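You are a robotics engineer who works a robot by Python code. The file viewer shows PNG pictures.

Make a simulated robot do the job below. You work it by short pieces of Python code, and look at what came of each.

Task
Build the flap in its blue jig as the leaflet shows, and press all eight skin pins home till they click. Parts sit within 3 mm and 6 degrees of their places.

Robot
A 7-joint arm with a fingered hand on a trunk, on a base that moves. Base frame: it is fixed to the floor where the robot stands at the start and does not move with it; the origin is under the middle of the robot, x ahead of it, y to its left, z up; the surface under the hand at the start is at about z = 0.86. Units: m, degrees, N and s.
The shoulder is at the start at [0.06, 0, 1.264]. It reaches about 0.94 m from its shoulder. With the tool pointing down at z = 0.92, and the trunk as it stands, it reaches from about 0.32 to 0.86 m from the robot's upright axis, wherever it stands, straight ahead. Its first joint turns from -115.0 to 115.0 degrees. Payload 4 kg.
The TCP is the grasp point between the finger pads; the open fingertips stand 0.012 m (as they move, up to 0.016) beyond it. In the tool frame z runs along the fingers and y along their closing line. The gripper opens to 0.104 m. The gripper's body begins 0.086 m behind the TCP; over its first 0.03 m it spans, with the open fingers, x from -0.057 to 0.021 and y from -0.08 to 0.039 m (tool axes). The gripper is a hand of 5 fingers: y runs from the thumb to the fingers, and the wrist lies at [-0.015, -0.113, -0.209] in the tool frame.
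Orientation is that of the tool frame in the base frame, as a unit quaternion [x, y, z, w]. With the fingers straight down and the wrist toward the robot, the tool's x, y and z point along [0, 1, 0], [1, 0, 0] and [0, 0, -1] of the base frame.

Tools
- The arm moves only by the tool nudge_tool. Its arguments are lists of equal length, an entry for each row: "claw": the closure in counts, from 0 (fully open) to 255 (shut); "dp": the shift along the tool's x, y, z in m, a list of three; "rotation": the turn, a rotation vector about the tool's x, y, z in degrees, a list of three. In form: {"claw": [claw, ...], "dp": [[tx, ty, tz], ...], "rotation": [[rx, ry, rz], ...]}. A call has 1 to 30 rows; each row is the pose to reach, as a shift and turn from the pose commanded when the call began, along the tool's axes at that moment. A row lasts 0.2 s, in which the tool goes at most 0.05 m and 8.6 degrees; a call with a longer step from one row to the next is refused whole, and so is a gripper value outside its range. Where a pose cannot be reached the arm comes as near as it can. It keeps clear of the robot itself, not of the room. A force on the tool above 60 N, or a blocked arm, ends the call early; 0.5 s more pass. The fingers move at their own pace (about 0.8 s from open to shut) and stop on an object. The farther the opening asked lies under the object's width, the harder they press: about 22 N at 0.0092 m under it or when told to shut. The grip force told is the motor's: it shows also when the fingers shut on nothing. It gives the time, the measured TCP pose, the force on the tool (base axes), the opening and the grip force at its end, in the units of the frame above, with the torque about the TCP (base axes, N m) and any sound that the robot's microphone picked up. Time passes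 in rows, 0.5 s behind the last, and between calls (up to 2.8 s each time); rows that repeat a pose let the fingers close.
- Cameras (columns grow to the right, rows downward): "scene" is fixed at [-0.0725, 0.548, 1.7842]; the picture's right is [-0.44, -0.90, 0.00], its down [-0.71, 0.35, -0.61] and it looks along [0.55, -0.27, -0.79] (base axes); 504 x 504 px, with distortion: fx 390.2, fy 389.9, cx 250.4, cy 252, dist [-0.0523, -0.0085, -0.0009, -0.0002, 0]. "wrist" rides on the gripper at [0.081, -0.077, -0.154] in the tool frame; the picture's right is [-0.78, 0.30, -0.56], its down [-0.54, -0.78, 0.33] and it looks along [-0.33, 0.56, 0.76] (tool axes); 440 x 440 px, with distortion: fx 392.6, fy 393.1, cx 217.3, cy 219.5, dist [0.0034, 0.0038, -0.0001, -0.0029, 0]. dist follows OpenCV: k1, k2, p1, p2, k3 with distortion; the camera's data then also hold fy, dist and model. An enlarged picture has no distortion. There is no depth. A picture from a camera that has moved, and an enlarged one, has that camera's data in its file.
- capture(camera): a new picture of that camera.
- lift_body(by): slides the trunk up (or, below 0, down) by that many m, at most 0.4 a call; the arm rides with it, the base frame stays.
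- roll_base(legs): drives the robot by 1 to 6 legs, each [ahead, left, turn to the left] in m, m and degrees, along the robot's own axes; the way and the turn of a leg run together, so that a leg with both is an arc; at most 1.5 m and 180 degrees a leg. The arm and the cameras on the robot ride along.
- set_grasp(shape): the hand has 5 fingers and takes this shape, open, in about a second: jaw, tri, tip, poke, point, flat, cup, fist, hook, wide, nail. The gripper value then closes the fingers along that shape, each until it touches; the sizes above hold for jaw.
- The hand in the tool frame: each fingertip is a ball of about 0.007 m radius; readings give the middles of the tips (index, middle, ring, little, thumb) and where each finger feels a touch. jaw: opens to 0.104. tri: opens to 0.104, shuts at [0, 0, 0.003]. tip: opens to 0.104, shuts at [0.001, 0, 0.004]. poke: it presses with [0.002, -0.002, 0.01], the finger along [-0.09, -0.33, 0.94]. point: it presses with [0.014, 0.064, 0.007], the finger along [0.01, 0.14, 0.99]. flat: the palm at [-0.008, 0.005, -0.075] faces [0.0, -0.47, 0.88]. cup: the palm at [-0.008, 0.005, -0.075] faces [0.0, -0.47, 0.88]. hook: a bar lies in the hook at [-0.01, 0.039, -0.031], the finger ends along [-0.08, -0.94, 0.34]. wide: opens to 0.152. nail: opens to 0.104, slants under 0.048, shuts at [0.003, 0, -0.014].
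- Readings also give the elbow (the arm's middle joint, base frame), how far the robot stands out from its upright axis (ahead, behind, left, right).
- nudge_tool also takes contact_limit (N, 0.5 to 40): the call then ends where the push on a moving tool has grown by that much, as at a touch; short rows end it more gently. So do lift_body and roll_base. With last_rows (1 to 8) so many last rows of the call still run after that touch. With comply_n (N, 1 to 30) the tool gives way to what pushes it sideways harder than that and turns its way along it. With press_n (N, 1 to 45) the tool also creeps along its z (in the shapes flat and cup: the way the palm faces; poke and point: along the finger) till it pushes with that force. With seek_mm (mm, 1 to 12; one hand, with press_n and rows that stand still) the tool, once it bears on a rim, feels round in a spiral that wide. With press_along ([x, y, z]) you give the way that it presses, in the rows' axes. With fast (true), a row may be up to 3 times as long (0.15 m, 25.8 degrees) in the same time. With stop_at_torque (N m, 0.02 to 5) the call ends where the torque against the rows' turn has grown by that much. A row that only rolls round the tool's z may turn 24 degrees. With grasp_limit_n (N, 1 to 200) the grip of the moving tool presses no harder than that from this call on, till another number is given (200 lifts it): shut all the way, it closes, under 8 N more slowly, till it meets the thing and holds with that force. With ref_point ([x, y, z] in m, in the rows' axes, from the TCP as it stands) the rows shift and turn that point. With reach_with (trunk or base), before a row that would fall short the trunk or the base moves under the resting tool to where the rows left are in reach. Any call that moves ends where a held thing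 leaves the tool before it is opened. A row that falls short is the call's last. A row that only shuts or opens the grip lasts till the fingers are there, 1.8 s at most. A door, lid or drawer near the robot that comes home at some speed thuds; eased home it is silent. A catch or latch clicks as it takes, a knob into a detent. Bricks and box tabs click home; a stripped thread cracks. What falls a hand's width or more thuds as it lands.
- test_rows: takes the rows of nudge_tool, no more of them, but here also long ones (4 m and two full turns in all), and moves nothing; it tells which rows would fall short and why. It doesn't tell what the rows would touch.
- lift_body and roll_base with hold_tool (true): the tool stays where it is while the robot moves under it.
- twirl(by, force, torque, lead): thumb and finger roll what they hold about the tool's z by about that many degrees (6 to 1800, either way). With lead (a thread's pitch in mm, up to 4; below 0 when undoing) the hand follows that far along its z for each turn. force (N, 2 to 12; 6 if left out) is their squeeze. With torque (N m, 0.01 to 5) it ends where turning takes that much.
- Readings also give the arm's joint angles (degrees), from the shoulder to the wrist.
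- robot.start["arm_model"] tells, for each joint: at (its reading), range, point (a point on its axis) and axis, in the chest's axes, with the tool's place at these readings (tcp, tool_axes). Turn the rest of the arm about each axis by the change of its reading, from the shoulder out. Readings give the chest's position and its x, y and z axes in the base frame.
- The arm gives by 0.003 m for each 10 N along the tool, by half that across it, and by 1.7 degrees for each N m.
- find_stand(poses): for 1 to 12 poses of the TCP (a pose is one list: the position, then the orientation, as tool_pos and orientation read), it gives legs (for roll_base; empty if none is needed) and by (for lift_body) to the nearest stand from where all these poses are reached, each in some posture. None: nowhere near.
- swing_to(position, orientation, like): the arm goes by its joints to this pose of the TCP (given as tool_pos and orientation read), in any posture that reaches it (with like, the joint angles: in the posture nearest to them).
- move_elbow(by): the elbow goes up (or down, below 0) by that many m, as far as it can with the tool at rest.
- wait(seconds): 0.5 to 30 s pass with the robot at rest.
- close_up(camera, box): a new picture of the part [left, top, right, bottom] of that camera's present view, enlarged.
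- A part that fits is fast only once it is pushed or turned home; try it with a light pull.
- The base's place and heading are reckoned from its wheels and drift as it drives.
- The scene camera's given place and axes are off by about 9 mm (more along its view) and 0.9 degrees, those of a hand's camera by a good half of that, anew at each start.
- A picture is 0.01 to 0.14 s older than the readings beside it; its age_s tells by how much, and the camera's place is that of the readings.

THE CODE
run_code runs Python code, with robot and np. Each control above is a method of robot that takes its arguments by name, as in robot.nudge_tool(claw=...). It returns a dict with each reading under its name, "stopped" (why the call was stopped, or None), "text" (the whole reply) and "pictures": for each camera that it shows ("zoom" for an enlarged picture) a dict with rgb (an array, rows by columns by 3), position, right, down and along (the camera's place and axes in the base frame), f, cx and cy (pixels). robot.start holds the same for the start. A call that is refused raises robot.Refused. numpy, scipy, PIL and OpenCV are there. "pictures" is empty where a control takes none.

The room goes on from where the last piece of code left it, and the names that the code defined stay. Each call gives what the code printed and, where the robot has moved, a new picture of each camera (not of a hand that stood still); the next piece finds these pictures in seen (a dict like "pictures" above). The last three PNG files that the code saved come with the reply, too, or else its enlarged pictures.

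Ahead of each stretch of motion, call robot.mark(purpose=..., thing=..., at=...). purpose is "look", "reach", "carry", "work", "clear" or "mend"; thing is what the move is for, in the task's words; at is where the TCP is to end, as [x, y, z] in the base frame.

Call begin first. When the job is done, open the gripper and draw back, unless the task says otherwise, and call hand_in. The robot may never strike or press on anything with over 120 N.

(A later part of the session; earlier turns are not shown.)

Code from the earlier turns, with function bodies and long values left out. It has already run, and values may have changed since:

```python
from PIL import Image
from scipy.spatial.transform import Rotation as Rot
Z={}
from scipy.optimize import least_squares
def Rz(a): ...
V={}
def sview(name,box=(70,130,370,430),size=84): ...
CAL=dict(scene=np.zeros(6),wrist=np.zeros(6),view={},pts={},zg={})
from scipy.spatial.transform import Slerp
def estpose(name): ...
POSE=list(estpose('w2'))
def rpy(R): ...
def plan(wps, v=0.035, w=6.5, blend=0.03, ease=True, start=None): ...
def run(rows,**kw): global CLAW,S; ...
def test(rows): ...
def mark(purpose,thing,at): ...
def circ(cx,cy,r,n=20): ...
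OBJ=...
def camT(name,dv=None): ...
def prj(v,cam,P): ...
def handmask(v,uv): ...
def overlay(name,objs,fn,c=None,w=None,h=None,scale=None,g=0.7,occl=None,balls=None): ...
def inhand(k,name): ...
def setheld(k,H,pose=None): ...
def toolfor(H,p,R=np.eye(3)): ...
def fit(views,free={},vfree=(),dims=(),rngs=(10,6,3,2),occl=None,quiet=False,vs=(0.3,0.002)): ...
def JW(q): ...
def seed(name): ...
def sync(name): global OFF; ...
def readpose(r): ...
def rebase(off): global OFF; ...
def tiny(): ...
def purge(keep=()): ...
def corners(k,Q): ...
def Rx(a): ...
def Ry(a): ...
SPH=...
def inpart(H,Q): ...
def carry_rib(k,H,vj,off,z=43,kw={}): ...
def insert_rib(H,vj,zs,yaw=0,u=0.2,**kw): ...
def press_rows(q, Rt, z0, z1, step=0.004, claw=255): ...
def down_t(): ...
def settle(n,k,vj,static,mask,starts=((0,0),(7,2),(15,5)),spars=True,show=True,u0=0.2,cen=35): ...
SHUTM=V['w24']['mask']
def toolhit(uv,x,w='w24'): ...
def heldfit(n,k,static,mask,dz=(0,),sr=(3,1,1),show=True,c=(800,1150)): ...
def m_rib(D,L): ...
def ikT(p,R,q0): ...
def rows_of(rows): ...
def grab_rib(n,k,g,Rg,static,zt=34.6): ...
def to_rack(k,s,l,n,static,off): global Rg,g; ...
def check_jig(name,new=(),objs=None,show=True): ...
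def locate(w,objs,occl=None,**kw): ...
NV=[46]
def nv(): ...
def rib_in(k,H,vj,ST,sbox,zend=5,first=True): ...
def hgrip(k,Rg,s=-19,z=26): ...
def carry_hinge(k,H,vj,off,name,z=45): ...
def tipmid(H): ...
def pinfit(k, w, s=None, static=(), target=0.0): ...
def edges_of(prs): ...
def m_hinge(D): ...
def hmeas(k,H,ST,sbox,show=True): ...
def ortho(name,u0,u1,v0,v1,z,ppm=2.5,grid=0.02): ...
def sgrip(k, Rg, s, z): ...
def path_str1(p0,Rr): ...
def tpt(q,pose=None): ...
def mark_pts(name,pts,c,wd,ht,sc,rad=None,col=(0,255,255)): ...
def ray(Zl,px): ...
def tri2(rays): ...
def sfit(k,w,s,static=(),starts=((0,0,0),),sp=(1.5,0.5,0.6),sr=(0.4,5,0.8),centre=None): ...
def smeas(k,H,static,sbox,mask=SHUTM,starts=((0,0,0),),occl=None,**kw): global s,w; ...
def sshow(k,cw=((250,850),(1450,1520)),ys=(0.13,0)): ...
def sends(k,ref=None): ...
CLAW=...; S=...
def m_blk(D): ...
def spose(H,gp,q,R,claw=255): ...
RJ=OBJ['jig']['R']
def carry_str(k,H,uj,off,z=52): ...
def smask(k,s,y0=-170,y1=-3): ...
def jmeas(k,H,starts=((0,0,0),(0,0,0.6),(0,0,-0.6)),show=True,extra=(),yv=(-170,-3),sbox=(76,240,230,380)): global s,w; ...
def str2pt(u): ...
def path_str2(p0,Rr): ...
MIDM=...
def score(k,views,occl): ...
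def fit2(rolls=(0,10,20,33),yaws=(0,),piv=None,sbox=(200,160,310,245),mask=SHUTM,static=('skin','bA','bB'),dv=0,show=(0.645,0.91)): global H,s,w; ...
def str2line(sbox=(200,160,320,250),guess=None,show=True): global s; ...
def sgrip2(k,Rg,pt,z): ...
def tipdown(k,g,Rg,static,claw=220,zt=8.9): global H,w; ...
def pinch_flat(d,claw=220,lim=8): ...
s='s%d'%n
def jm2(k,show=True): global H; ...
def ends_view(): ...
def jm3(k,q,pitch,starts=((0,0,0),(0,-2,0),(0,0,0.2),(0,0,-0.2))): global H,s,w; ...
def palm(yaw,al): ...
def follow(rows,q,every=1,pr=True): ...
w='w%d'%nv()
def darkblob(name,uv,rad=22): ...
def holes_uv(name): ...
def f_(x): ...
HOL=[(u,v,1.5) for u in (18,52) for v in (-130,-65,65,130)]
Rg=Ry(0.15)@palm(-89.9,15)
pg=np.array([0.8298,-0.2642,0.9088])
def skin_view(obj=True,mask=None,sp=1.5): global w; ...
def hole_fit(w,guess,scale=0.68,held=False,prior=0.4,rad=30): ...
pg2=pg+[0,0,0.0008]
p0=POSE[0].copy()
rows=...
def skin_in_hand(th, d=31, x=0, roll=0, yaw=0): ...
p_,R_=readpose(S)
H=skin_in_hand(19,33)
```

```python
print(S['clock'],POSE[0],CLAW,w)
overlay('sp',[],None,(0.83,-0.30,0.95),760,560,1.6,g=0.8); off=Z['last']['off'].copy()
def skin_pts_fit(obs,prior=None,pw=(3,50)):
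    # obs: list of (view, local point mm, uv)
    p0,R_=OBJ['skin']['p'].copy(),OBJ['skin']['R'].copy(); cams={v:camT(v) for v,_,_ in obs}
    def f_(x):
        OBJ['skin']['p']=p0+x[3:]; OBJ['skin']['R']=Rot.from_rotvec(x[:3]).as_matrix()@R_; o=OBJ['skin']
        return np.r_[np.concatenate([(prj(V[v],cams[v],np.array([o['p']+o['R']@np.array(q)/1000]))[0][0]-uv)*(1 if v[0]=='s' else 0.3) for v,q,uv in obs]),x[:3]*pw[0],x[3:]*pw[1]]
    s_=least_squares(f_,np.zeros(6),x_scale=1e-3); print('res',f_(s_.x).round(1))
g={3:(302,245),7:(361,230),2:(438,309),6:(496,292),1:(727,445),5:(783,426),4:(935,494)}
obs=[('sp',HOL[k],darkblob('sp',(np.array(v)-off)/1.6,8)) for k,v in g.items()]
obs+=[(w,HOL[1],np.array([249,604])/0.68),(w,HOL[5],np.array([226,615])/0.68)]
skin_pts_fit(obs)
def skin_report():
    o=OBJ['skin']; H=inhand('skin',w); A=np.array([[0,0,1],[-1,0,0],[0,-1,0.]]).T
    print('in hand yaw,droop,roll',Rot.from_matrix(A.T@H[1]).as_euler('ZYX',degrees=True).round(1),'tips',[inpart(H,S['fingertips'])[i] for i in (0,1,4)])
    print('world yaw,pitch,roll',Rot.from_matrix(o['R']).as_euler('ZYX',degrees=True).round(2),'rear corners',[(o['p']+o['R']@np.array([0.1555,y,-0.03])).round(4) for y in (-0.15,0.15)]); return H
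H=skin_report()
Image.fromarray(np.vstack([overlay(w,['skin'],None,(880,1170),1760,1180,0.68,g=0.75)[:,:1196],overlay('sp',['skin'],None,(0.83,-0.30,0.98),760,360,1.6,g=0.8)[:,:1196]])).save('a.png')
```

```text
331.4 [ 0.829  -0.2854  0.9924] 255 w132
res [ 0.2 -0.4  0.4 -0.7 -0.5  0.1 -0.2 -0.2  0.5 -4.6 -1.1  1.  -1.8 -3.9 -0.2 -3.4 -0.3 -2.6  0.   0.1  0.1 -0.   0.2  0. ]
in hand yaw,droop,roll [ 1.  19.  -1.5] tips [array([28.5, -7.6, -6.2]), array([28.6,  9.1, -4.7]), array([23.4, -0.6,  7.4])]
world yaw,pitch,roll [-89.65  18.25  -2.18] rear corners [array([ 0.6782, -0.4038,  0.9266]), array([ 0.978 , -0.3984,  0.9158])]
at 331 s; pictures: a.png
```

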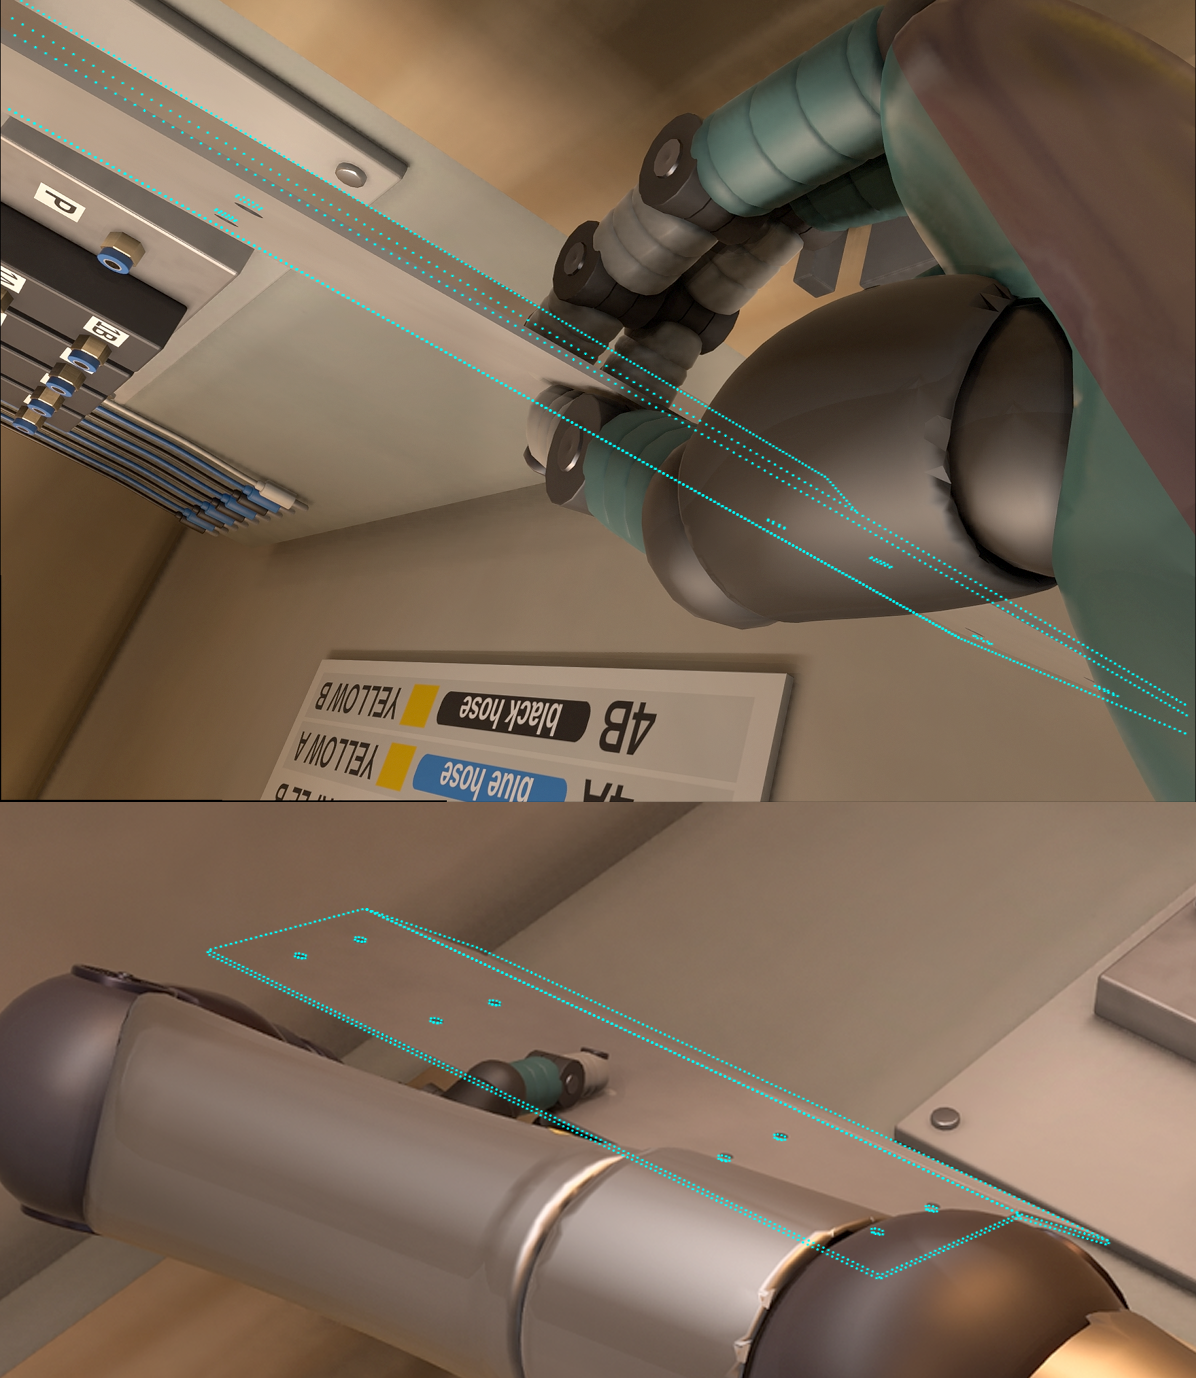

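```python
REAR=np.array([155.4,0,-30.])/1000
def skin_tool(H,rear,beta,yaw=0,roll=0):
    Rk=RJ@Rz(yaw)@Rx(roll)@Ry(beta); return toolfor(H,JW(rear)-Rk@REAR,Rk)
p1,R1=skin_tool(H,(149,0,64),26)
print(p1,rpy(R1@palm(0,0).T))
rebase(np.array([-0.0035,0.0006,-0.0017]))
sl_=Slerp([0,1],Rot.from_matrix(np.array([POSE[1],R1])))
rows=plan([((0.795,-0.25,1.035),sl_(0.06).as_matrix(),255,0.018),((0.70,-0.02,1.05),sl_(0.55).as_matrix(),255),((p1[0],0.25,1.05),sl_(0.97).as_matrix(),255),(p1,R1,255,0.018)],v=0.032,w=5,blend=0.06)
CS=np.array([(x,y,z) for x,z in ((-10,0),(78,0),(155.4,-30)) for y in (-150,0,150)])/1000
nl=np.array([-0.272,0,0.141]); nl/=np.linalg.norm(nl)
for i,(p,R,_) in enumerate(rows):
    C=(CS@H[1].T+H[0])@R.T+p; lf=[nl@(c-[0.7696,0,0.862]) for c in C if c[1]>0.07]
    if i%2==0 or i==len(rows)-1: print(i,p.round(3),'umax %.3f zmin %.3f'%(C[:,0].max(),C[:,2].min()),'leaf %.3f'%(min(lf) if lf else 9))
follow(rows,np.array(S['joint angles']),6); test(rows)
```

```text
[0.6222 0.3033 1.0303] [ 1.346   7.2521 -1.6017]
0 [ 0.82  -0.281  1.   ] umax 0.971 zmin 0.923 leaf 9.000
2 [ 0.803 -0.26   1.023] umax 0.959 zmin 0.945 leaf 9.000
4 [ 0.784 -0.225  1.037] umax 0.950 zmin 0.957 leaf 9.000
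6 [ 0.763 -0.173  1.04 ] umax 0.940 zmin 0.958 leaf 9.000
8 [ 0.742 -0.122  1.043] umax 0.924 zmin 0.959 leaf 9.000
10 [ 0.721 -0.07   1.047] umax 0.903 zmin 0.961 leaf 9.000
12 [ 0.7   -0.017  1.05 ] umax 0.877 zmin 0.962 leaf 0.087
14 [0.682 0.042 1.05 ] umax 0.851 zmin 0.962 leaf -0.026
16 [0.665 0.102 1.05 ] umax 0.821 zmin 0.962 leaf 0.000
18 [0.648 0.162 1.05 ] umax 0.788 zmin 0.962 leaf 0.030
20 [0.63  0.222 1.05 ] umax 0.751 zmin 0.963 leaf 0.062
22 [0.622 0.268 1.043] umax 0.731 zmin 0.957 leaf 0.077
24 [0.622 0.297 1.032] umax 0.728 zmin 0.946 leaf 0.076
25 [0.622 0.303 1.03 ] umax 0.727 zmin 0.944 leaf 0.076
0 [ 0.82  -0.281  1.   ] [  1.  83. -13.  26. -43.  74. -79.] 0.0 0.0 elbow [ 0.51 -0.03  1.22] wrist [ 0.84 -0.07  1.11]
6 [ 0.763 -0.173  1.04 ] [-14.  56. -14.  75. -53.  51. -68.] 0.0 0.0 elbow [0.44 0.05 1.38] wrist [0.71 0.03 1.16]
12 [ 0.7   -0.017  1.05 ] [-32.  39. -14. 104. -72.  36. -57.] 0.0 0.0 elbow [0.35 0.1  1.45] wrist [0.56 0.13 1.18]
18 [0.648 0.162 1.05 ] [-47.  34.  -8. 111. -81.  34. -52.] 0.0 0.0 elbow [0.3  0.12 1.47] wrist [0.46 0.23 1.19]
24 [0.622 0.297 1.032] [-54.  39.  -2. 104. -82.  34. -55.] 0.0 0.0 elbow [0.29 0.16 1.45] wrist [0.43 0.32 1.17]
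25 [0.622 0.303 1.03 ] [-54.  40.  -2. 103. -82.  34. -55.] 0.0 0.0 elbow [0.29 0.16 1.45] wrist [0.43 0.32 1.17]
every row is in reach
fingertips at the last pose, as now bent (base frame): [[0.439, 0.536, 1.024], [0.432, 0.551, 1.025], [0.366, 0.539, 1.045], [0.356, 0.548, 1.047], [0.437, 0.542, 1.037]]
at 331 s; pictures: scene, wrist
```

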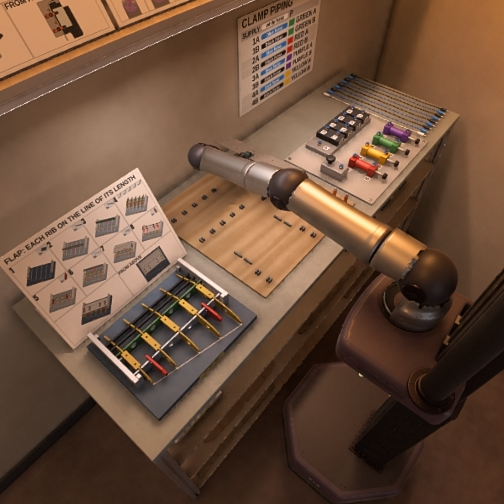

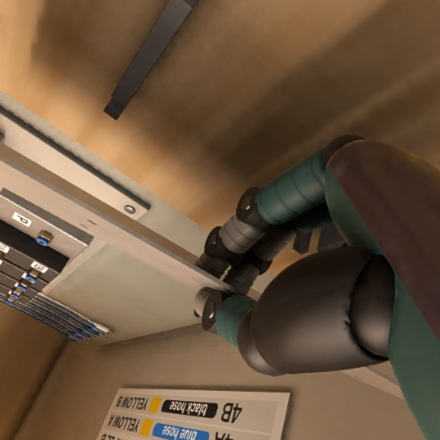

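```python
rows=plan([((0.79,-0.262,1.035),sl_(0.06).as_matrix(),255,0.018),((0.645,-0.09,1.05),sl_(0.62).as_matrix(),255),((0.615,0.10,1.05),sl_(0.97).as_matrix(),255),((p1[0]-0.002,0.26,1.048),R1,255),(p1,R1,255,0.018)],v=0.032,w=5.5,blend=0.06)
lfm=9; zm=9
for i,(p,R,_) in enumerate(rows):
    C=(CS@H[1].T+H[0])@R.T+p; lf=[nl@(c-[0.7696,0,0.862]) for c in C if c[1]>0.05]; lfm=min([lfm]+lf)
    if i>3: zm=min(zm,C[:,2].min())
    if i%3==0 or i==len(rows)-1: print(i,p.round(3),'umax %.3f zmin %.3f'%(C[:,0].max(),C[:,2].min()),'leaf %.3f'%(min(lf) if lf else 9))
print(len(rows),lfm,zm); follow(rows,np.array(S['joint angles']),6)
tx=robot.test_rows(**rows_of(rows))['text']; print(tx[:200])
if lfm>0.035 and zm>0.94 and tx.startswith('every row is in reach') and len(rows)<=30:
    r=run(rows)
```

```text
0 [ 0.819 -0.282  1.   ] umax 0.970 zmin 0.923 leaf 9.000
3 [ 0.787 -0.257  1.033] umax 0.946 zmin 0.955 leaf 9.000
6 [ 0.741 -0.204  1.04 ] umax 0.919 zmin 0.957 leaf 9.000
9 [ 0.694 -0.148  1.045] umax 0.877 zmin 0.959 leaf 9.000
12 [ 0.649 -0.091  1.049] umax 0.822 zmin 0.962 leaf 0.143
15 [ 0.631 -0.003  1.05 ] umax 0.781 zmin 0.962 leaf 0.036
18 [0.617 0.09  1.05 ] umax 0.733 zmin 0.963 leaf 0.079
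21 [0.618 0.183 1.049] umax 0.726 zmin 0.962 leaf 0.085
24 [0.621 0.268 1.044] umax 0.725 zmin 0.958 leaf 0.083
27 [0.622 0.303 1.03 ] umax 0.727 zmin 0.944 leaf 0.076
28 0.023955382405627373 0.9436074182012668
0 [ 0.819 -0.282  1.   ] [  1.  83. -13.  27. -43.  73. -79.] 0.0 0.0 elbow [ 0.51 -0.03  1.23] wrist [ 0.83 -0.07  1.11]
6 [ 0.741 -0.204  1.04 ] [-13.  52. -16.  83. -57.  44. -66.] 0.0 0.0 elbow [0.43 0.04 1.4 ] wrist [ 0.68 -0.01  1.16]
12 [ 0.649 -0.091  1.049] [ -30.   32.  -22.  121. -100.   25.  -37.] 0.0 0.0 elbow [0.32 0.07 1.48] wrist [0.5  0.04 1.18]
18 [0.617 0.09  1.05 ] [ -38.   25.  -10.  129. -121.   24.  -28.] 0.0 0.0 elbow [0.28 0.07 1.5 ] wrist [0.43 0.12 1.19]
24 [0.621 0.268 1.044] [-51.  35.  -2. 109. -86.  32. -53.] 0.0 0.0 elbow [0.29 0.13 1.47] wrist [0.43 0.29 1.18]
27 [0.622 0.303 1.03 ] [-52.  40.  -0. 103. -83.  35. -55.] 0.0 0.0 elbow [0.3  0.16 1.45] wrist [0.43 0.32 1.17]
every row is in reach
fingertips at the last pose, as now bent (base frame): [[0.439, 0.536, 1.024], [0.432, 0.551, 1.025], [0.366, 0.539, 1.045], [0.356, 0.548, 1.047], [0.437, 0.542, 1.037]]
at 331 s; pictures: scene, wrist
```

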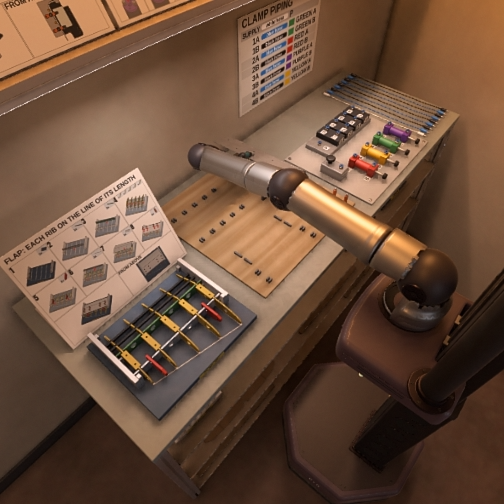

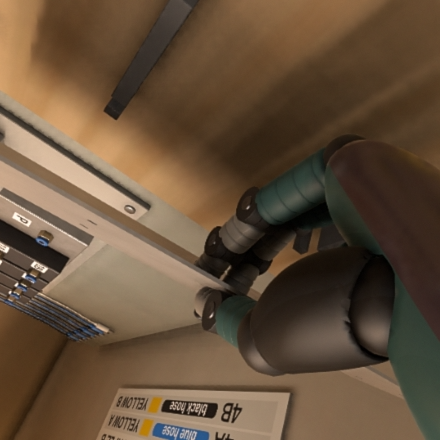

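```python
CS2=np.array([(x,y,z) for x,z in ((-10,0),(78,0),(155.4,-30)) for y in np.linspace(-150,150,13)])/1000
dm=9
for (p,R,_),(p2,R2,_) in zip(rows[:-1],rows[1:]):
    for t in (0,0.5):
        C=(1-t)*((CS2@H[1].T+H[0])@R.T+p)+t*((CS2@H[1].T+H[0])@R2.T+p2)
        d1=(C-[0.7696,0,0.862])@nl; d2=0.096-C[:,1]; dm=min(dm,np.hypot(np.maximum(d1,0),np.maximum(d2,0)).min())
print(dm)
if dm>0.035: r=run(rows)
```

```text
0.03489961103224277
at 331 s; pictures: none, as the robot has not moved
```

```python
rows=plan([((0.79,-0.262,1.035),sl_(0.06).as_matrix(),255,0.018),((0.637,-0.09,1.05),sl_(0.66).as_matrix(),255),((0.612,0.08,1.05),sl_(0.97).as_matrix(),255),((p1[0]-0.002,0.26,1.048),R1,255),(p1,R1,255,0.018)],v=0.032,w=5.5,blend=0.06)
dm=9
for (p,R,_),(p2,R2,_) in zip(rows[:-1],rows[1:]):
    for t in (0,0.5):
        C=(1-t)*((CS2@H[1].T+H[0])@R.T+p)+t*((CS2@H[1].T+H[0])@R2.T+p2)
        d1=(C-[0.7696,0,0.862])@nl; d2=0.096-C[:,1]; dm=min(dm,np.hypot(np.maximum(d1,0),np.maximum(d2,0)).min())
tx=robot.test_rows(**rows_of(rows))['text']; print(dm,len(rows),tx[:40])
if dm>0.035 and tx.startswith('every row is in reach') and len(rows)<=30: r=run(rows)
```

```text
0.0439834859277835 28 every row is in reach
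fingertips at the 
t 337.9 | stopped: None | read-est mm [-4.1  0.9  0.7] deg [0.09 0.06 0.32] | at [0.6222 0.3033 1.0303] | F [-0.3  0.  -1.8] M [-0.03  0.1  -0.04] | open 0.0036 grip 11.1
    fingertips: [[0.0078, 0.0079, 0.0043], [-0.0092, 0.009, 0.0037], [-0.0247, -0.0037, -0.0642], [-0.0373, -0.0055, -0.0708], [0.0008, -0.0057, 0.002]] | touch: [[0.0077, 0.004, 0.005], [-0.0082, 0.0042, 0.0063], -, -, [0.0011, -0.0005, -0.0011]] | joint angles: [-54.4, 39.8, -2.8, 102.8, -81.5, 33.2, -55.5] | joints allow a turn about the tool's z of: [10.0, -170.0]
at 338 s; pictures: scene, wrist
```

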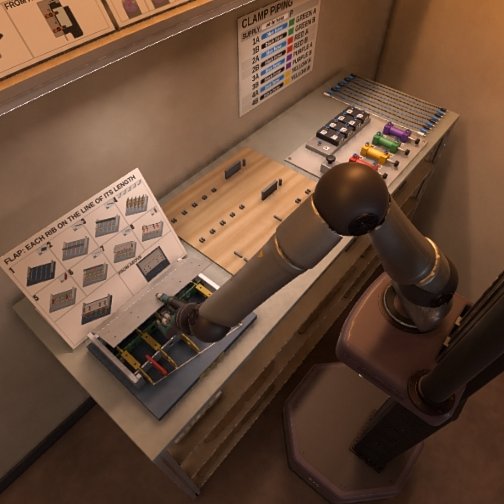

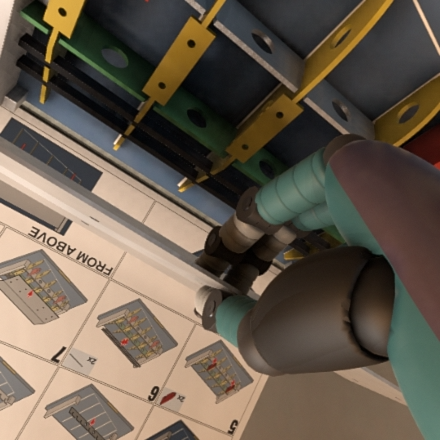

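```python
STAT=['jig','silver','green','rib1','rib2','rib3','rib4','rib5','h2','str1','str2']
POSE[:]=readpose(S)
skin_view(mask=SHUTM); setheld('skin',H); locate(w,STAT,occl=['skin'],sp=2.5,sr=0.4); sync(w); setheld('skin',H,estpose(w))
s='s%d'%NV; sview(s,(76,250,250,420)); V[s]['mask']=[]
overlay(w,['skin','jig','rib4','rib2','rib5','green'],'a.png',None,None,None,0.68,g=0.75); overlay(s,['skin'],'b.png',(0.66,0.305,0.98),800,760,1.5,g=0.8)
```

```text
w133/jig 175/202 0.59  w133/silver 309/319 0.16  w133/green 417/439 0.40  w133/rib1 80/83 0.86  w133/rib2 266/341 0.31  w133/rib4 151/190 0.38  w133/rib5 408/477 0.40  w133/str1 214/277 0.73  w133/str2 210/285 0.78
w133 corr [-2.   0.5 -2. ] [0.53 0.36 0.28] sd [0.07 0.08 0.07]
 score 0.81 tool vs plan mm [ 2.51  0.56 -0.58] deg [0.57 0.36 0.19]
Traceback (most recent call last):
  File "code210", line 4, in <module>
    s='s%d'%NV; sview(s,(76,250,250,420)); V[s]['mask']=[]
      ~~~~~^~~
TypeError: %d format: a real number is required, not list
at 338 s; pictures: 4125_zoom.png, 4126_zoom.png, 4127_zoom.png
```

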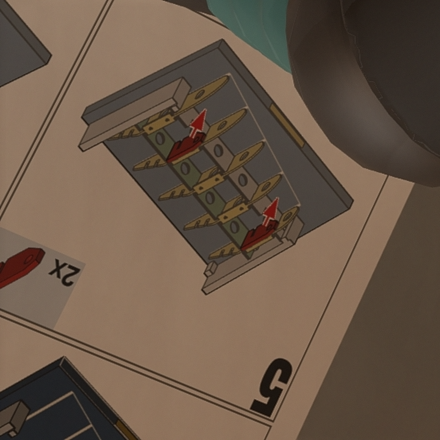

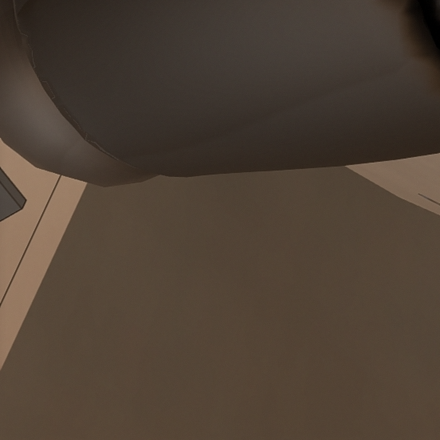

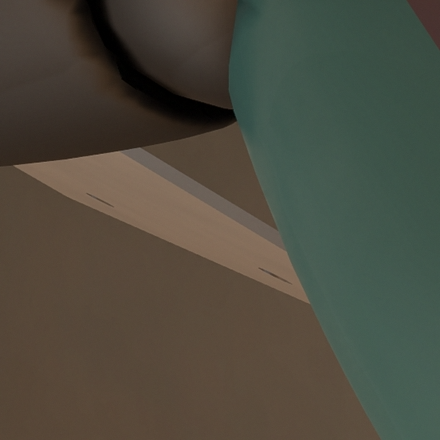

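```python
s='s'+w[1:]; sview(s,(76,250,250,420)); V[s]['mask']=[]
overlay(w,['skin','jig','rib4','rib2','rib5','green'],'a.png',None,None,None,0.68,g=0.75); overlay(s,['skin'],'b.png',(0.66,0.305,0.98),800,760,1.5,g=0.8)
```

```text
at 338 s; pictures: a.png, b.png
```

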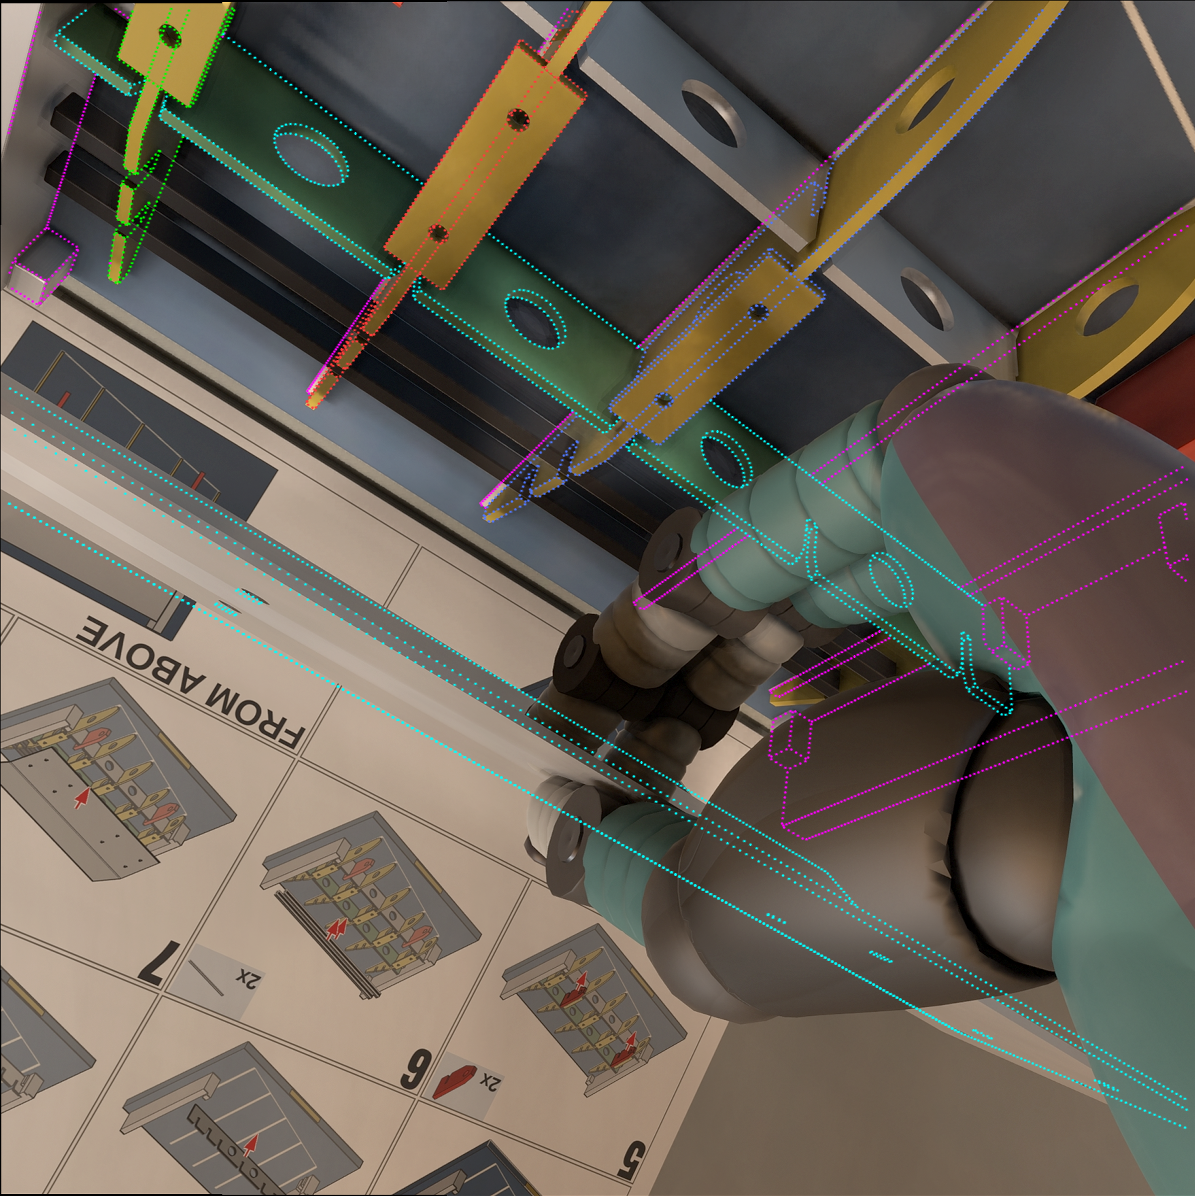

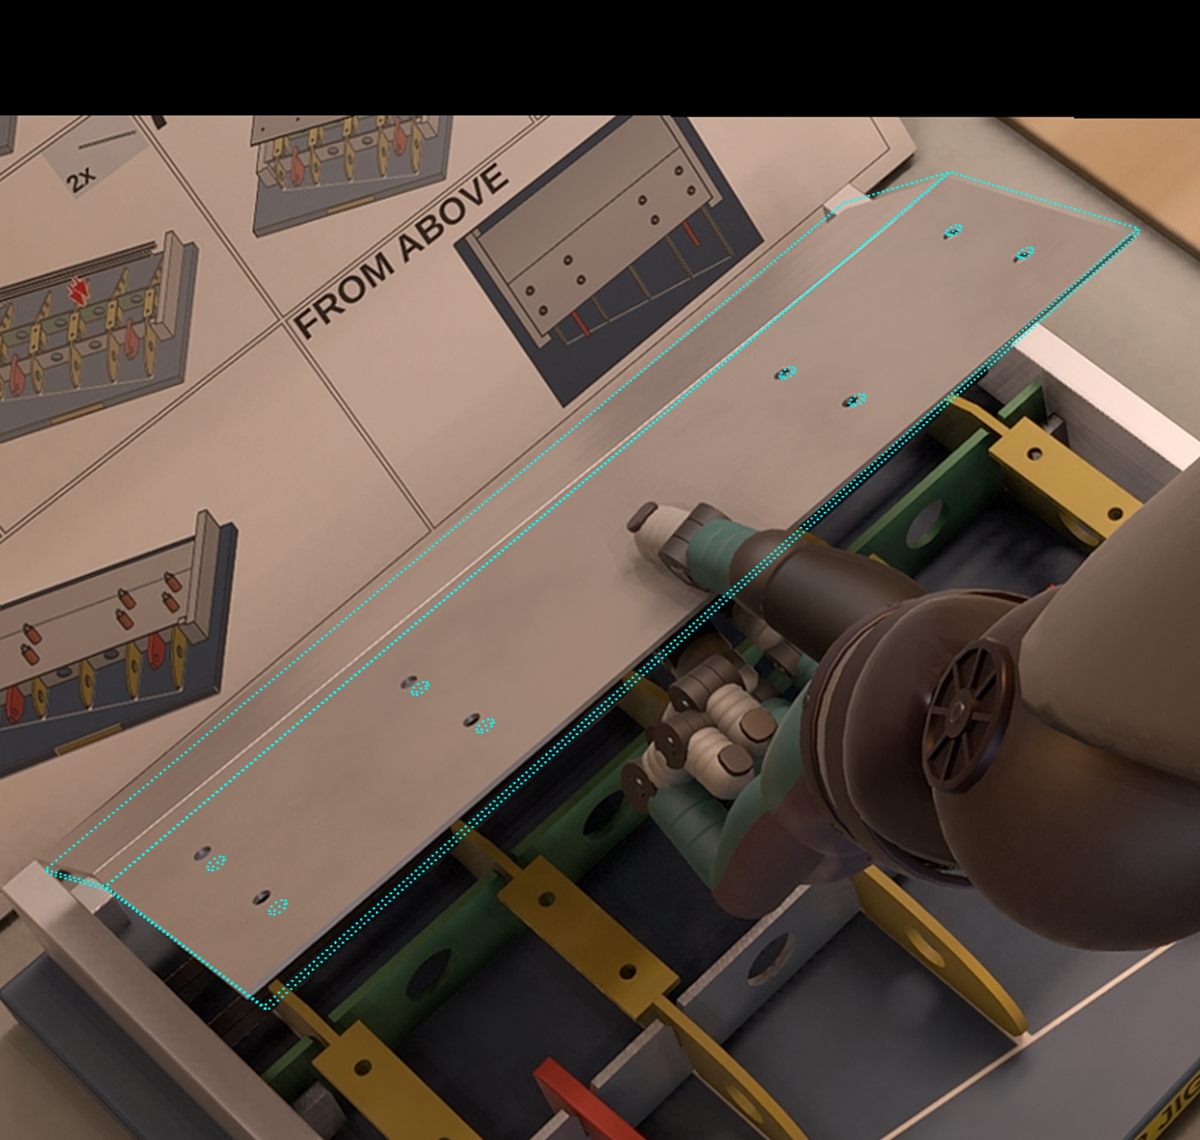

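```python
off=Z['last']['off'].copy()
g={3:(262,898),7:(202,854),2:(472,720),6:(409,683),1:(850,402),5:(782,375),0:(1020,256),4:(950,234)}
obs=[(s,HOL[k],darkblob(s,(np.array(v)-off)/1.5,9)) for k,v in g.items()]
obs+=[(w,HOL[1],darkblob(w,np.array([251,597])/0.68,30)),(w,HOL[5],darkblob(w,np.array([227,606])/0.68,22)),(w,HOL[7],np.array([1320+100,1320+200.])),(w,HOL[3],np.array([1320+276,1320+276.]))]
print([(o[2]).round(1) for o in obs[-4:]],holes_uv(w)[[1,5,7,3]])
skin_pts_fit(obs[:10]); print(holes_uv(w)[[1,5,7,3]])
def skin_jig():
    o=OBJ['skin']; e=Rot.from_matrix(RJ.T@o['R']).as_euler('ZXY',degrees=True).round(2)
    print('yaw,roll,beta',e,'rear R/L',corners('skin',[(155.4,-150,-30),(155.4,150,-30)]),'front R/L',corners('skin',[(-10.2,-150,0),(-10.2,150,0)]))
skin_jig()
def armmask(s,pts,off,sc): V[s]['mask']=[[tuple((np.array(p)-off)/sc) for p in pts]]
armmask(s,[(610,500),(660,480),(830,520),(700,640),(600,580)],off,1.5)
fit({s:['skin'],w:['skin']},free={'skin':(1.5,0.6)},rngs=(4,3,2),occl=['jig']); skin_jig(); H=skin_report()
Image.fromarray(np.vstack([overlay(w,['skin'],None,(880,1120),1760,1180,0.68,g=0.75)[:,:1196],np.hstack([overlay(s,['skin','jig'],None,JW((100,150,80)),260,200,2.3,g=0.8),overlay(s,['skin','jig'],None,JW((90,-150,90)),260,200,2.3,g=0.8)])[:,:1196]])).save('a.png')
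```

```text
[array([375.3, 877. ]), array([338. , 891.9]), array([1420., 1520.]), array([1596., 1596.])] [[ 365.3895  876.9452]
 [ 331.4601  895.8368]
 [1444.3343 1520.462 ]
 [1626.359  1595.5569]]
res [-0.2  0.1 -0.2  0.1  0.   0.1  0.   0.4  0.1 -0.1  0.1 -0.1 -0.1  0.4 -0.1  0.3 -0.6 -0.1 -0.4  0.1  0.   0.  -0.   0.2  0.1 -0.1]
[[ 373.3631  876.8462]
 [ 336.5587  892.2452]
 [1417.9712 1519.8573]
 [1593.8928 1595.7485]]
yaw,roll,beta [-0.42  0.99 26.78] rear R/L [array([ 148.55, -146.95,   58.37]), array([150.78, 152.99,  63.57])] front R/L [array([  14.22, -147.72,  159.74]), array([ 16.44, 152.23, 164.95])]
s133/skin 1078/1109 0.37  w133/skin 476/477 0.27
skin p [ 602.44  305.11 1038.11] rot [ 1.15 27.13 -0.2 ] sd [0.08 0.1  0.06] [0.04 0.02 0.04]
yaw,roll,beta [-0.45  1.01 26.88] rear R/L [array([ 148.17, -147.01,   58.17]), array([150.54, 152.93,  63.43])] front R/L [array([  14.03, -147.74,  159.79]), array([ 16.4 , 152.21, 165.06])]
in hand yaw,droop,roll [ 0.3 19.4 -1. ] tips [array([26.3, -8.1, -4.7]), array([26.2,  8.9, -5.6]), array([19.6, -1.3,  7.5])]
world yaw,pitch,roll [ 0.08 27.13  1.19] rear corners [array([0.726 , 0.1559, 0.9377]), array([0.7284, 0.4559, 0.9433])]
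at 338 s; pictures: a.png
```

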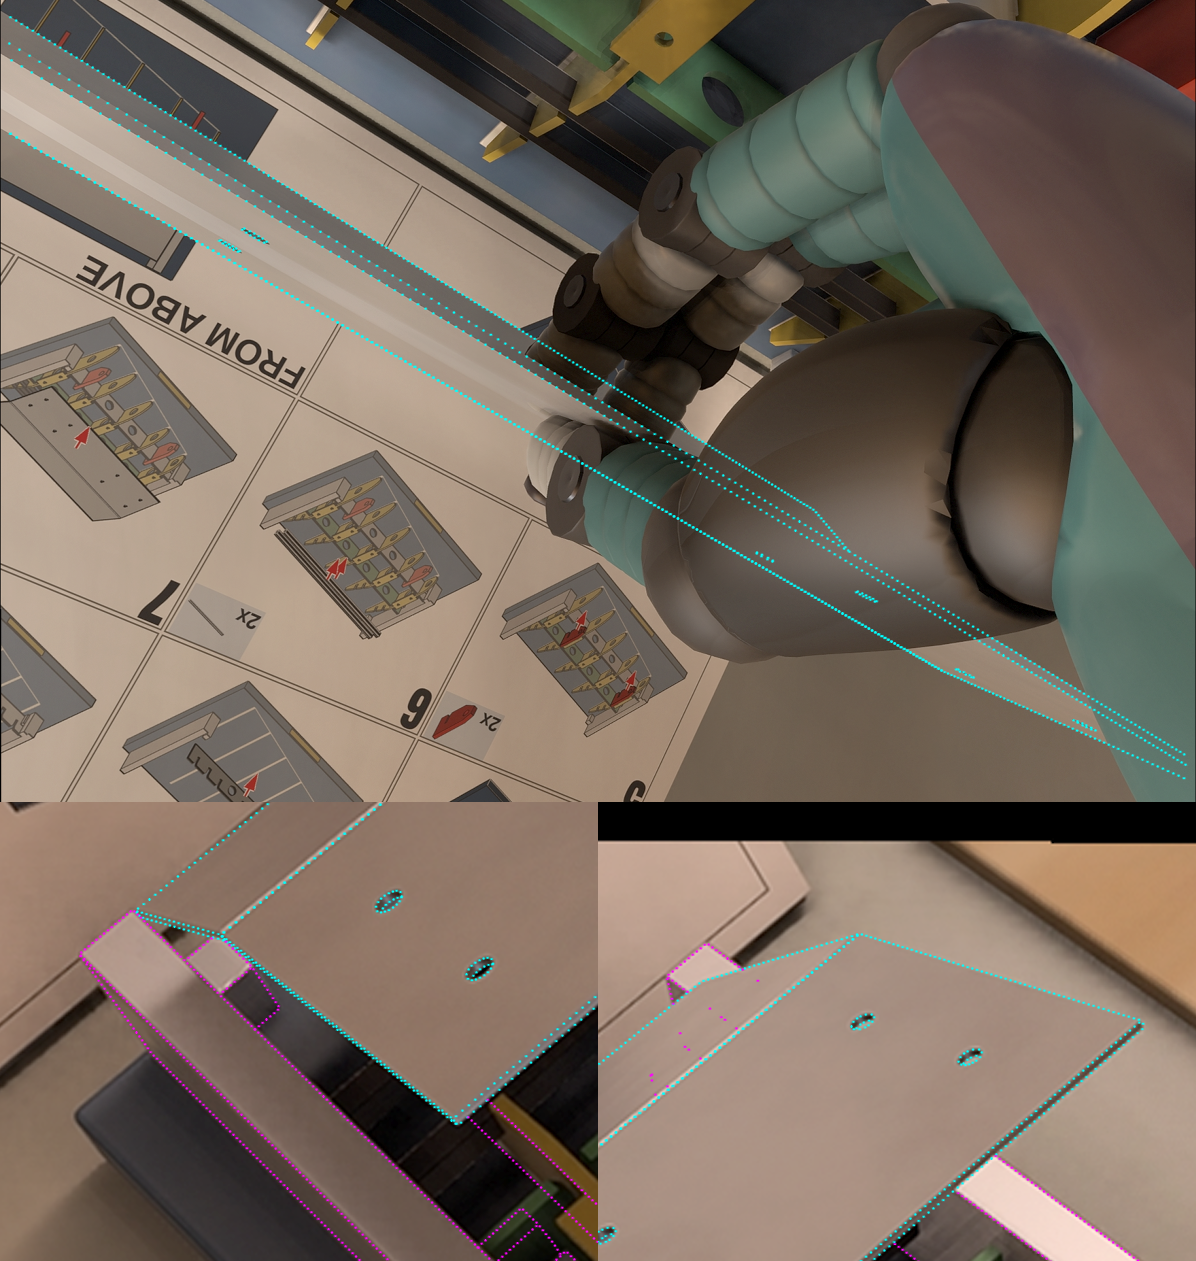

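```python
def skin_meas(show=True,extra_mask=True,held=True,sp=1.0):
    global w,s,H
    skin_view(mask=SHUTM if CLAW>240 else MIDM)
    if held: setheld('skin',H)
    locate(w,STAT,occl=['skin'],sp=1.5,sr=0.3); sync(w)
    if held: setheld('skin',H,estpose(w))
    s='s'+w[1:]; sview(s,(76,250,250,420)); V[s]['mask']=[]
    # hand and arm masks in the scene picture
    cam=camT(s); M=[]
    for c,rad in SPH[1:]+[((0,-0.02,-0.02),0.02)]:
        uv,d=prj(V[s],cam,np.array([tpt(c)])); M.append([tuple(q) for q in circ(uv[0,0],uv[0,1],V[s]['f']*rad/d[0])])
    V[s]['mask']=M
    for it in range(2):
        uv=holes_uv(s); obs=[]
        for k in range(8):
            if handmask(V[s],uv[k:k+1])[0]: continue
            b=darkblob(s,uv[k],16 if it==0 else 9)
            if b is not None: obs.append((s,HOL[k],b))
        skin_pts_fit(obs,pw=(30,300))
    fit({s:['skin'],w:['skin']},free={'skin':(1.5,0.6)},rngs=(8,4,3,2),occl=['jig']); skin_jig(); H=skin_report(); purge([w,s])
    if show:
        o=OBJ['skin']; cl,cr=[o['p']+o['R']@np.array([0.07,y,-0.01]) for y in (0.15,-0.15)]
        Image.fromarray(np.vstack([overlay(w,['skin'],None,(880,1000),1760,1400,0.68,g=0.75)[:,:1196],np.hstack([overlay(s,['skin'],None,cl,300,260,2.0,g=0.8,occl=['jig']),overlay(s,['skin'],None,cr,300,260,2.0,g=0.8,occl=['jig'])])[:,:1196]])).save('a.png')
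    else: tiny()
pa,Ra=skin_tool(H,(150.3,1.6,49),26.9,0,1.0); pb,Rb_=skin_tool(H,(150.5,0.8,41.5),26.9,0,1.0)
mark('carry','skin',skin_tool(H,(154,0.5,6.5),27)[0])
rows=plan([(pa,Ra,255),(pb,Rb_,255,0.003)],v=0.005,blend=0.002); print(len(rows))
r=run(rows); skin_meas()
```

```text
7
t 340.0 | stopped: None | read-est mm [ 2.6 -2.7  0.4] deg [-0.23 -0.57 -0.31] | at [0.6217 0.3017 1.0111] | F [-0.7  0.9 -2.2] M [-0.02  0.1   0.01] | open 0.0036 grip 10.5
    fingertips: [[0.0078, 0.0079, 0.0043], [-0.0092, 0.009, 0.0037], [-0.0247, -0.0037, -0.0642], [-0.0373, -0.0055, -0.0708], [0.0008, -0.0057, 0.002]] | touch: [[0.0079, 0.0045, 0.0051], [-0.008, 0.0039, 0.0061], -, -, [0.0011, 0.0, -0.0018]] | joint angles: [-55.8, 42.3, -5.6, 103.3, -85.8, 30.6, -50.0] | joints allow a turn about the tool's z of: [10.0, -170.0]
w134/jig 159/188 0.55  w134/silver 309/317 0.17  w134/green 387/415 0.43  w134/rib1 34/43 1.01  w134/rib2 285/369 0.39  w134/rib4 177/225 0.36  w134/rib5 462/538 0.42  w134/h2 14/21 0.54  w134/str1 232/272 0.77  w134/str2 198/276 0.82
w134 corr [-2.1  1.  -1.4] [0.49 0.43 0.34] sd [0.05 0.07 0.06]
 score 0.8 tool vs plan mm [ 2.36 -1.17  0.35] deg [ 0.29 -0.16  0.06]
res [ 0.   0.2 -0.1 -0.2  0.  -0.  -0.   0.  -0.   0.2  0.1 -0.4  0.1  0.1 -0.1  0.1 -0.1 -0.  -0.   0.1  0.  -0.1]
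res [ 0.   0.2 -0.1 -0.2  0.   0.  -0.   0.  -0.   0.2  0.1 -0.4  0.1  0.  -0.1  0.1 -0.  -0.  -0.   0.  -0.  -0. ]
s134/skin 1008/1068 0.40  w134/skin 473/473 0.27
skin p [ 605.87  300.89 1019.13] rot [ 1.15 27.    0.25] sd [0.08 0.1  0.06] [0.04 0.02 0.04]
yaw,roll,beta [-0.02  1.11 26.75] rear R/L [array([ 153.04, -150.13,   39.23]), array([153.13, 149.82,  45.03])] front R/L [array([  18.67, -152.04,  140.55]), array([ 18.76, 147.9 , 146.35])]
in hand yaw,droop,roll [ 0.1 19.5 -1.2] tips [array([26.3, -8.2, -4.7]), array([26.1,  8.9, -5.6]), array([19.6, -1.4,  7.5])]
world yaw,pitch,roll [ 0.57 27.    1.31] rear corners [array([0.7307, 0.1528, 0.9188]), array([0.7309, 0.4528, 0.9249])]
at 340 s; pictures: scene, wrist, a.png
```

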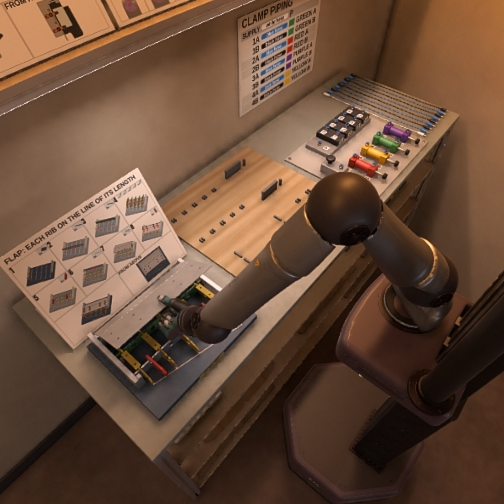

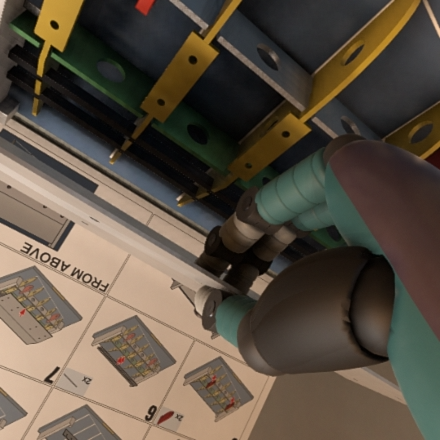

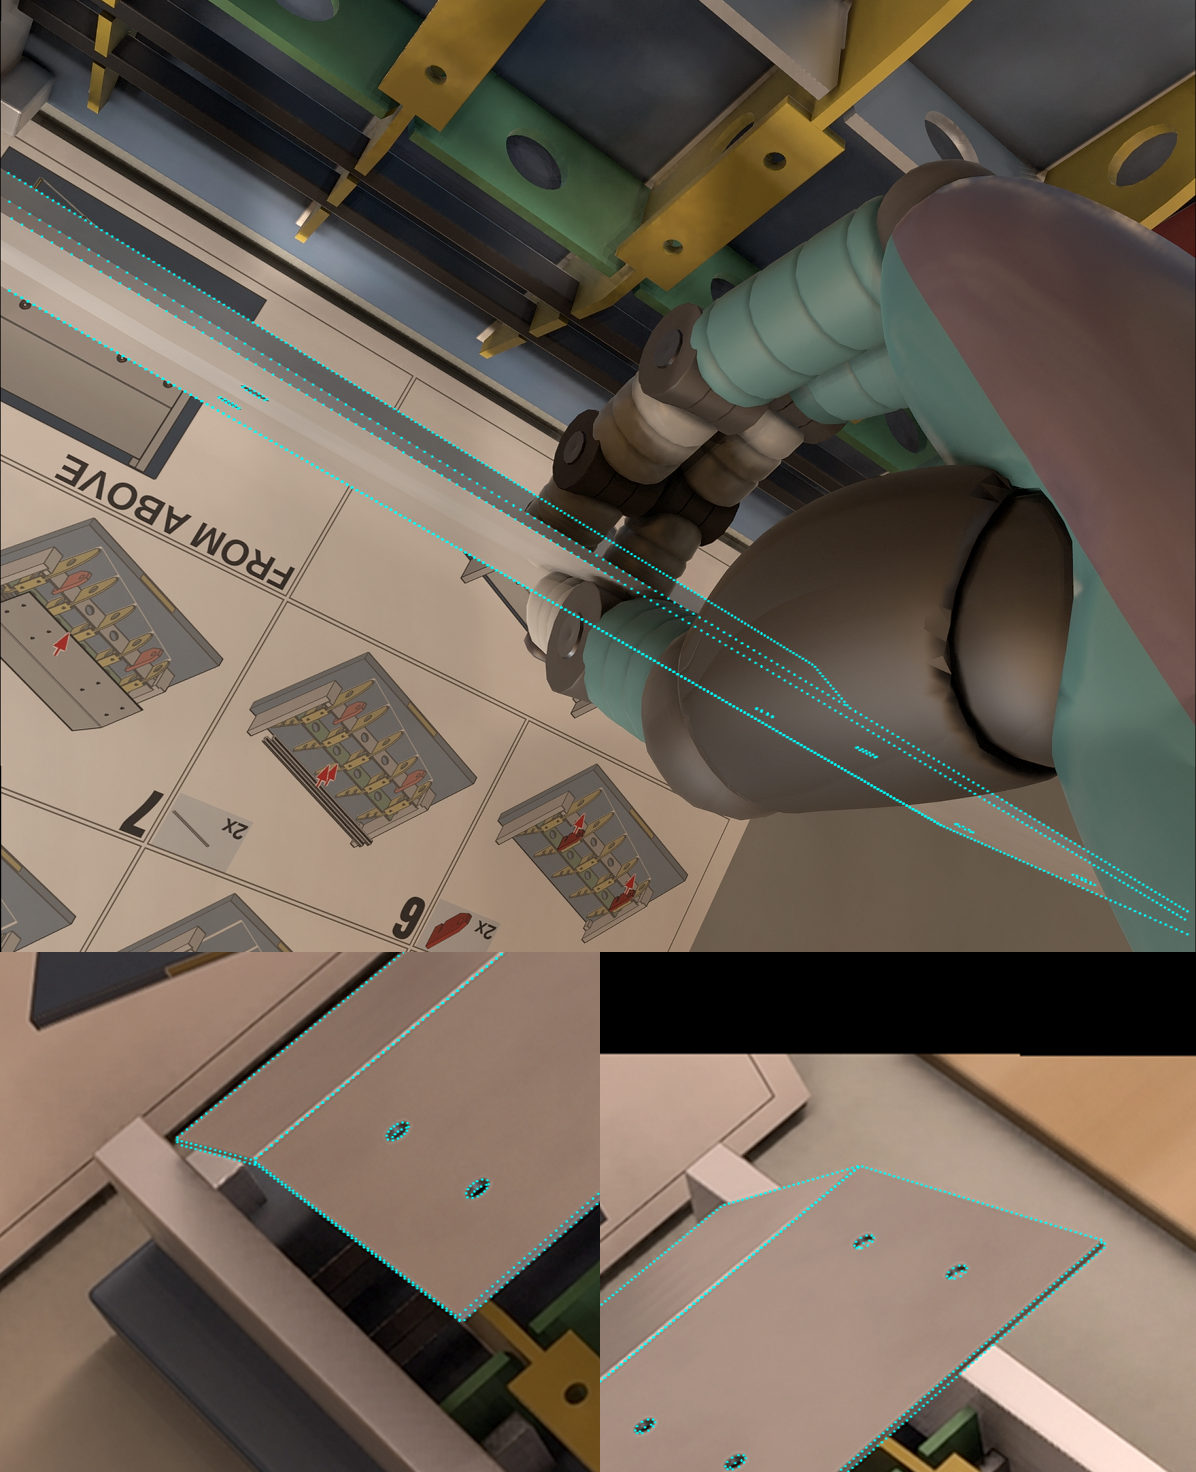

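```python
W_=[skin_tool(H,(152.5,-0.1,36),26.8,0,0.9)+(255,0.003),skin_tool(H,(151.5,0.3,24),26.8,0,0.3)+(255,0.006),skin_tool(H,(151.5,0.4,12),26.8,0,0)+(255,0.005)]
rows=plan(W_,v=0.005,blend=0.002); print(len(rows))
r=run(rows,contact_limit=2.5); skin_meas()
```

```text
8
t 342.1 | stopped: None | read-est mm [ 1.1 -0.4  0.9] deg [-0.59 -0.25 -0.24] | at [0.6224 0.3028 0.9815] | F [ 0.   0.3 -3.9] M [0.01 0.09 0.02] | open 0.004 grip 11.3
    fingertips: [[0.0085, 0.0083, 0.0031], [-0.0092, 0.009, 0.0037], [-0.0247, -0.0037, -0.0642], [-0.0373, -0.0055, -0.0708], [0.0008, -0.0057, 0.002]] | touch: [[0.0083, 0.0028, 0.005], [-0.0083, 0.0049, 0.0059], -, -, [0.001, 0.0002, -0.0004]] | joint angles: [-56.8, 46.7, -6.2, 102.0, -88.6, 30.6, -46.0] | joints allow a turn about the tool's z of: [10.0, -170.0]
w135/jig 111/145 0.46  w135/silver 291/308 0.15  w135/green 349/380 0.46  w135/rib1 10/10 0.96  w135/rib2 320/412 0.39  w135/rib4 212/292 0.43  w135/rib5 462/544 0.49  w135/h2 49/56 0.49  w135/str1 112/165 0.83  w135/str2 187/245 0.42
w135 corr [-2.7  0.7 -1.2] [0.5  0.41 0.31] sd [0.05 0.05 0.05]
 score 0.8 tool vs plan mm [ 0.17 -0.04  0.35] deg [-0.06  0.17  0.07]
res [ 0.2  0.3 -0.  -0.2  0.2 -0.2 -0.2 -0.  -0.1 -0.1 -0.1 -0.  -0.1  0.3  0.1 -0.  -0.5 -0.1  0.   0.   0.1 -0. ]
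res [ 0.1  0.4 -0.  -0.2  0.1 -0.1 -0.2 -0.  -0.1 -0.2 -0.1 -0.1 -0.1  0.3  0.2 -0.  -0.   0.  -0.   0.   0.  -0. ]
s135/skin 1041/1057 0.40  w135/skin 416/454 0.28
skin p [604.19 303.63 989.52] rot [-0.95 26.93 -0.13] sd [0.08 0.1  0.06] [0.04 0.02 0.04]
yaw,roll,beta [ 0.1  -1.   26.68] rear R/L [array([ 151.9 , -150.73,   15.28]), array([151.4 , 149.22,  10.04])] front R/L [array([  17.41, -149.19,  116.43]), array([ 16.9 , 150.76, 111.19])]
in hand yaw,droop,roll [-0.3 19.1 -2.2] tips [array([25.6, -9. , -5.7]), array([26.3,  8.8, -5.5]), array([19.9, -1.8,  7.5])]
world yaw,pitch,roll [-0.38 26.93 -1.06] rear corners [array([0.7295, 0.1523, 0.8948]), array([0.729 , 0.4522, 0.8899])]
at 342 s; pictures: scene, wrist, a.png
```

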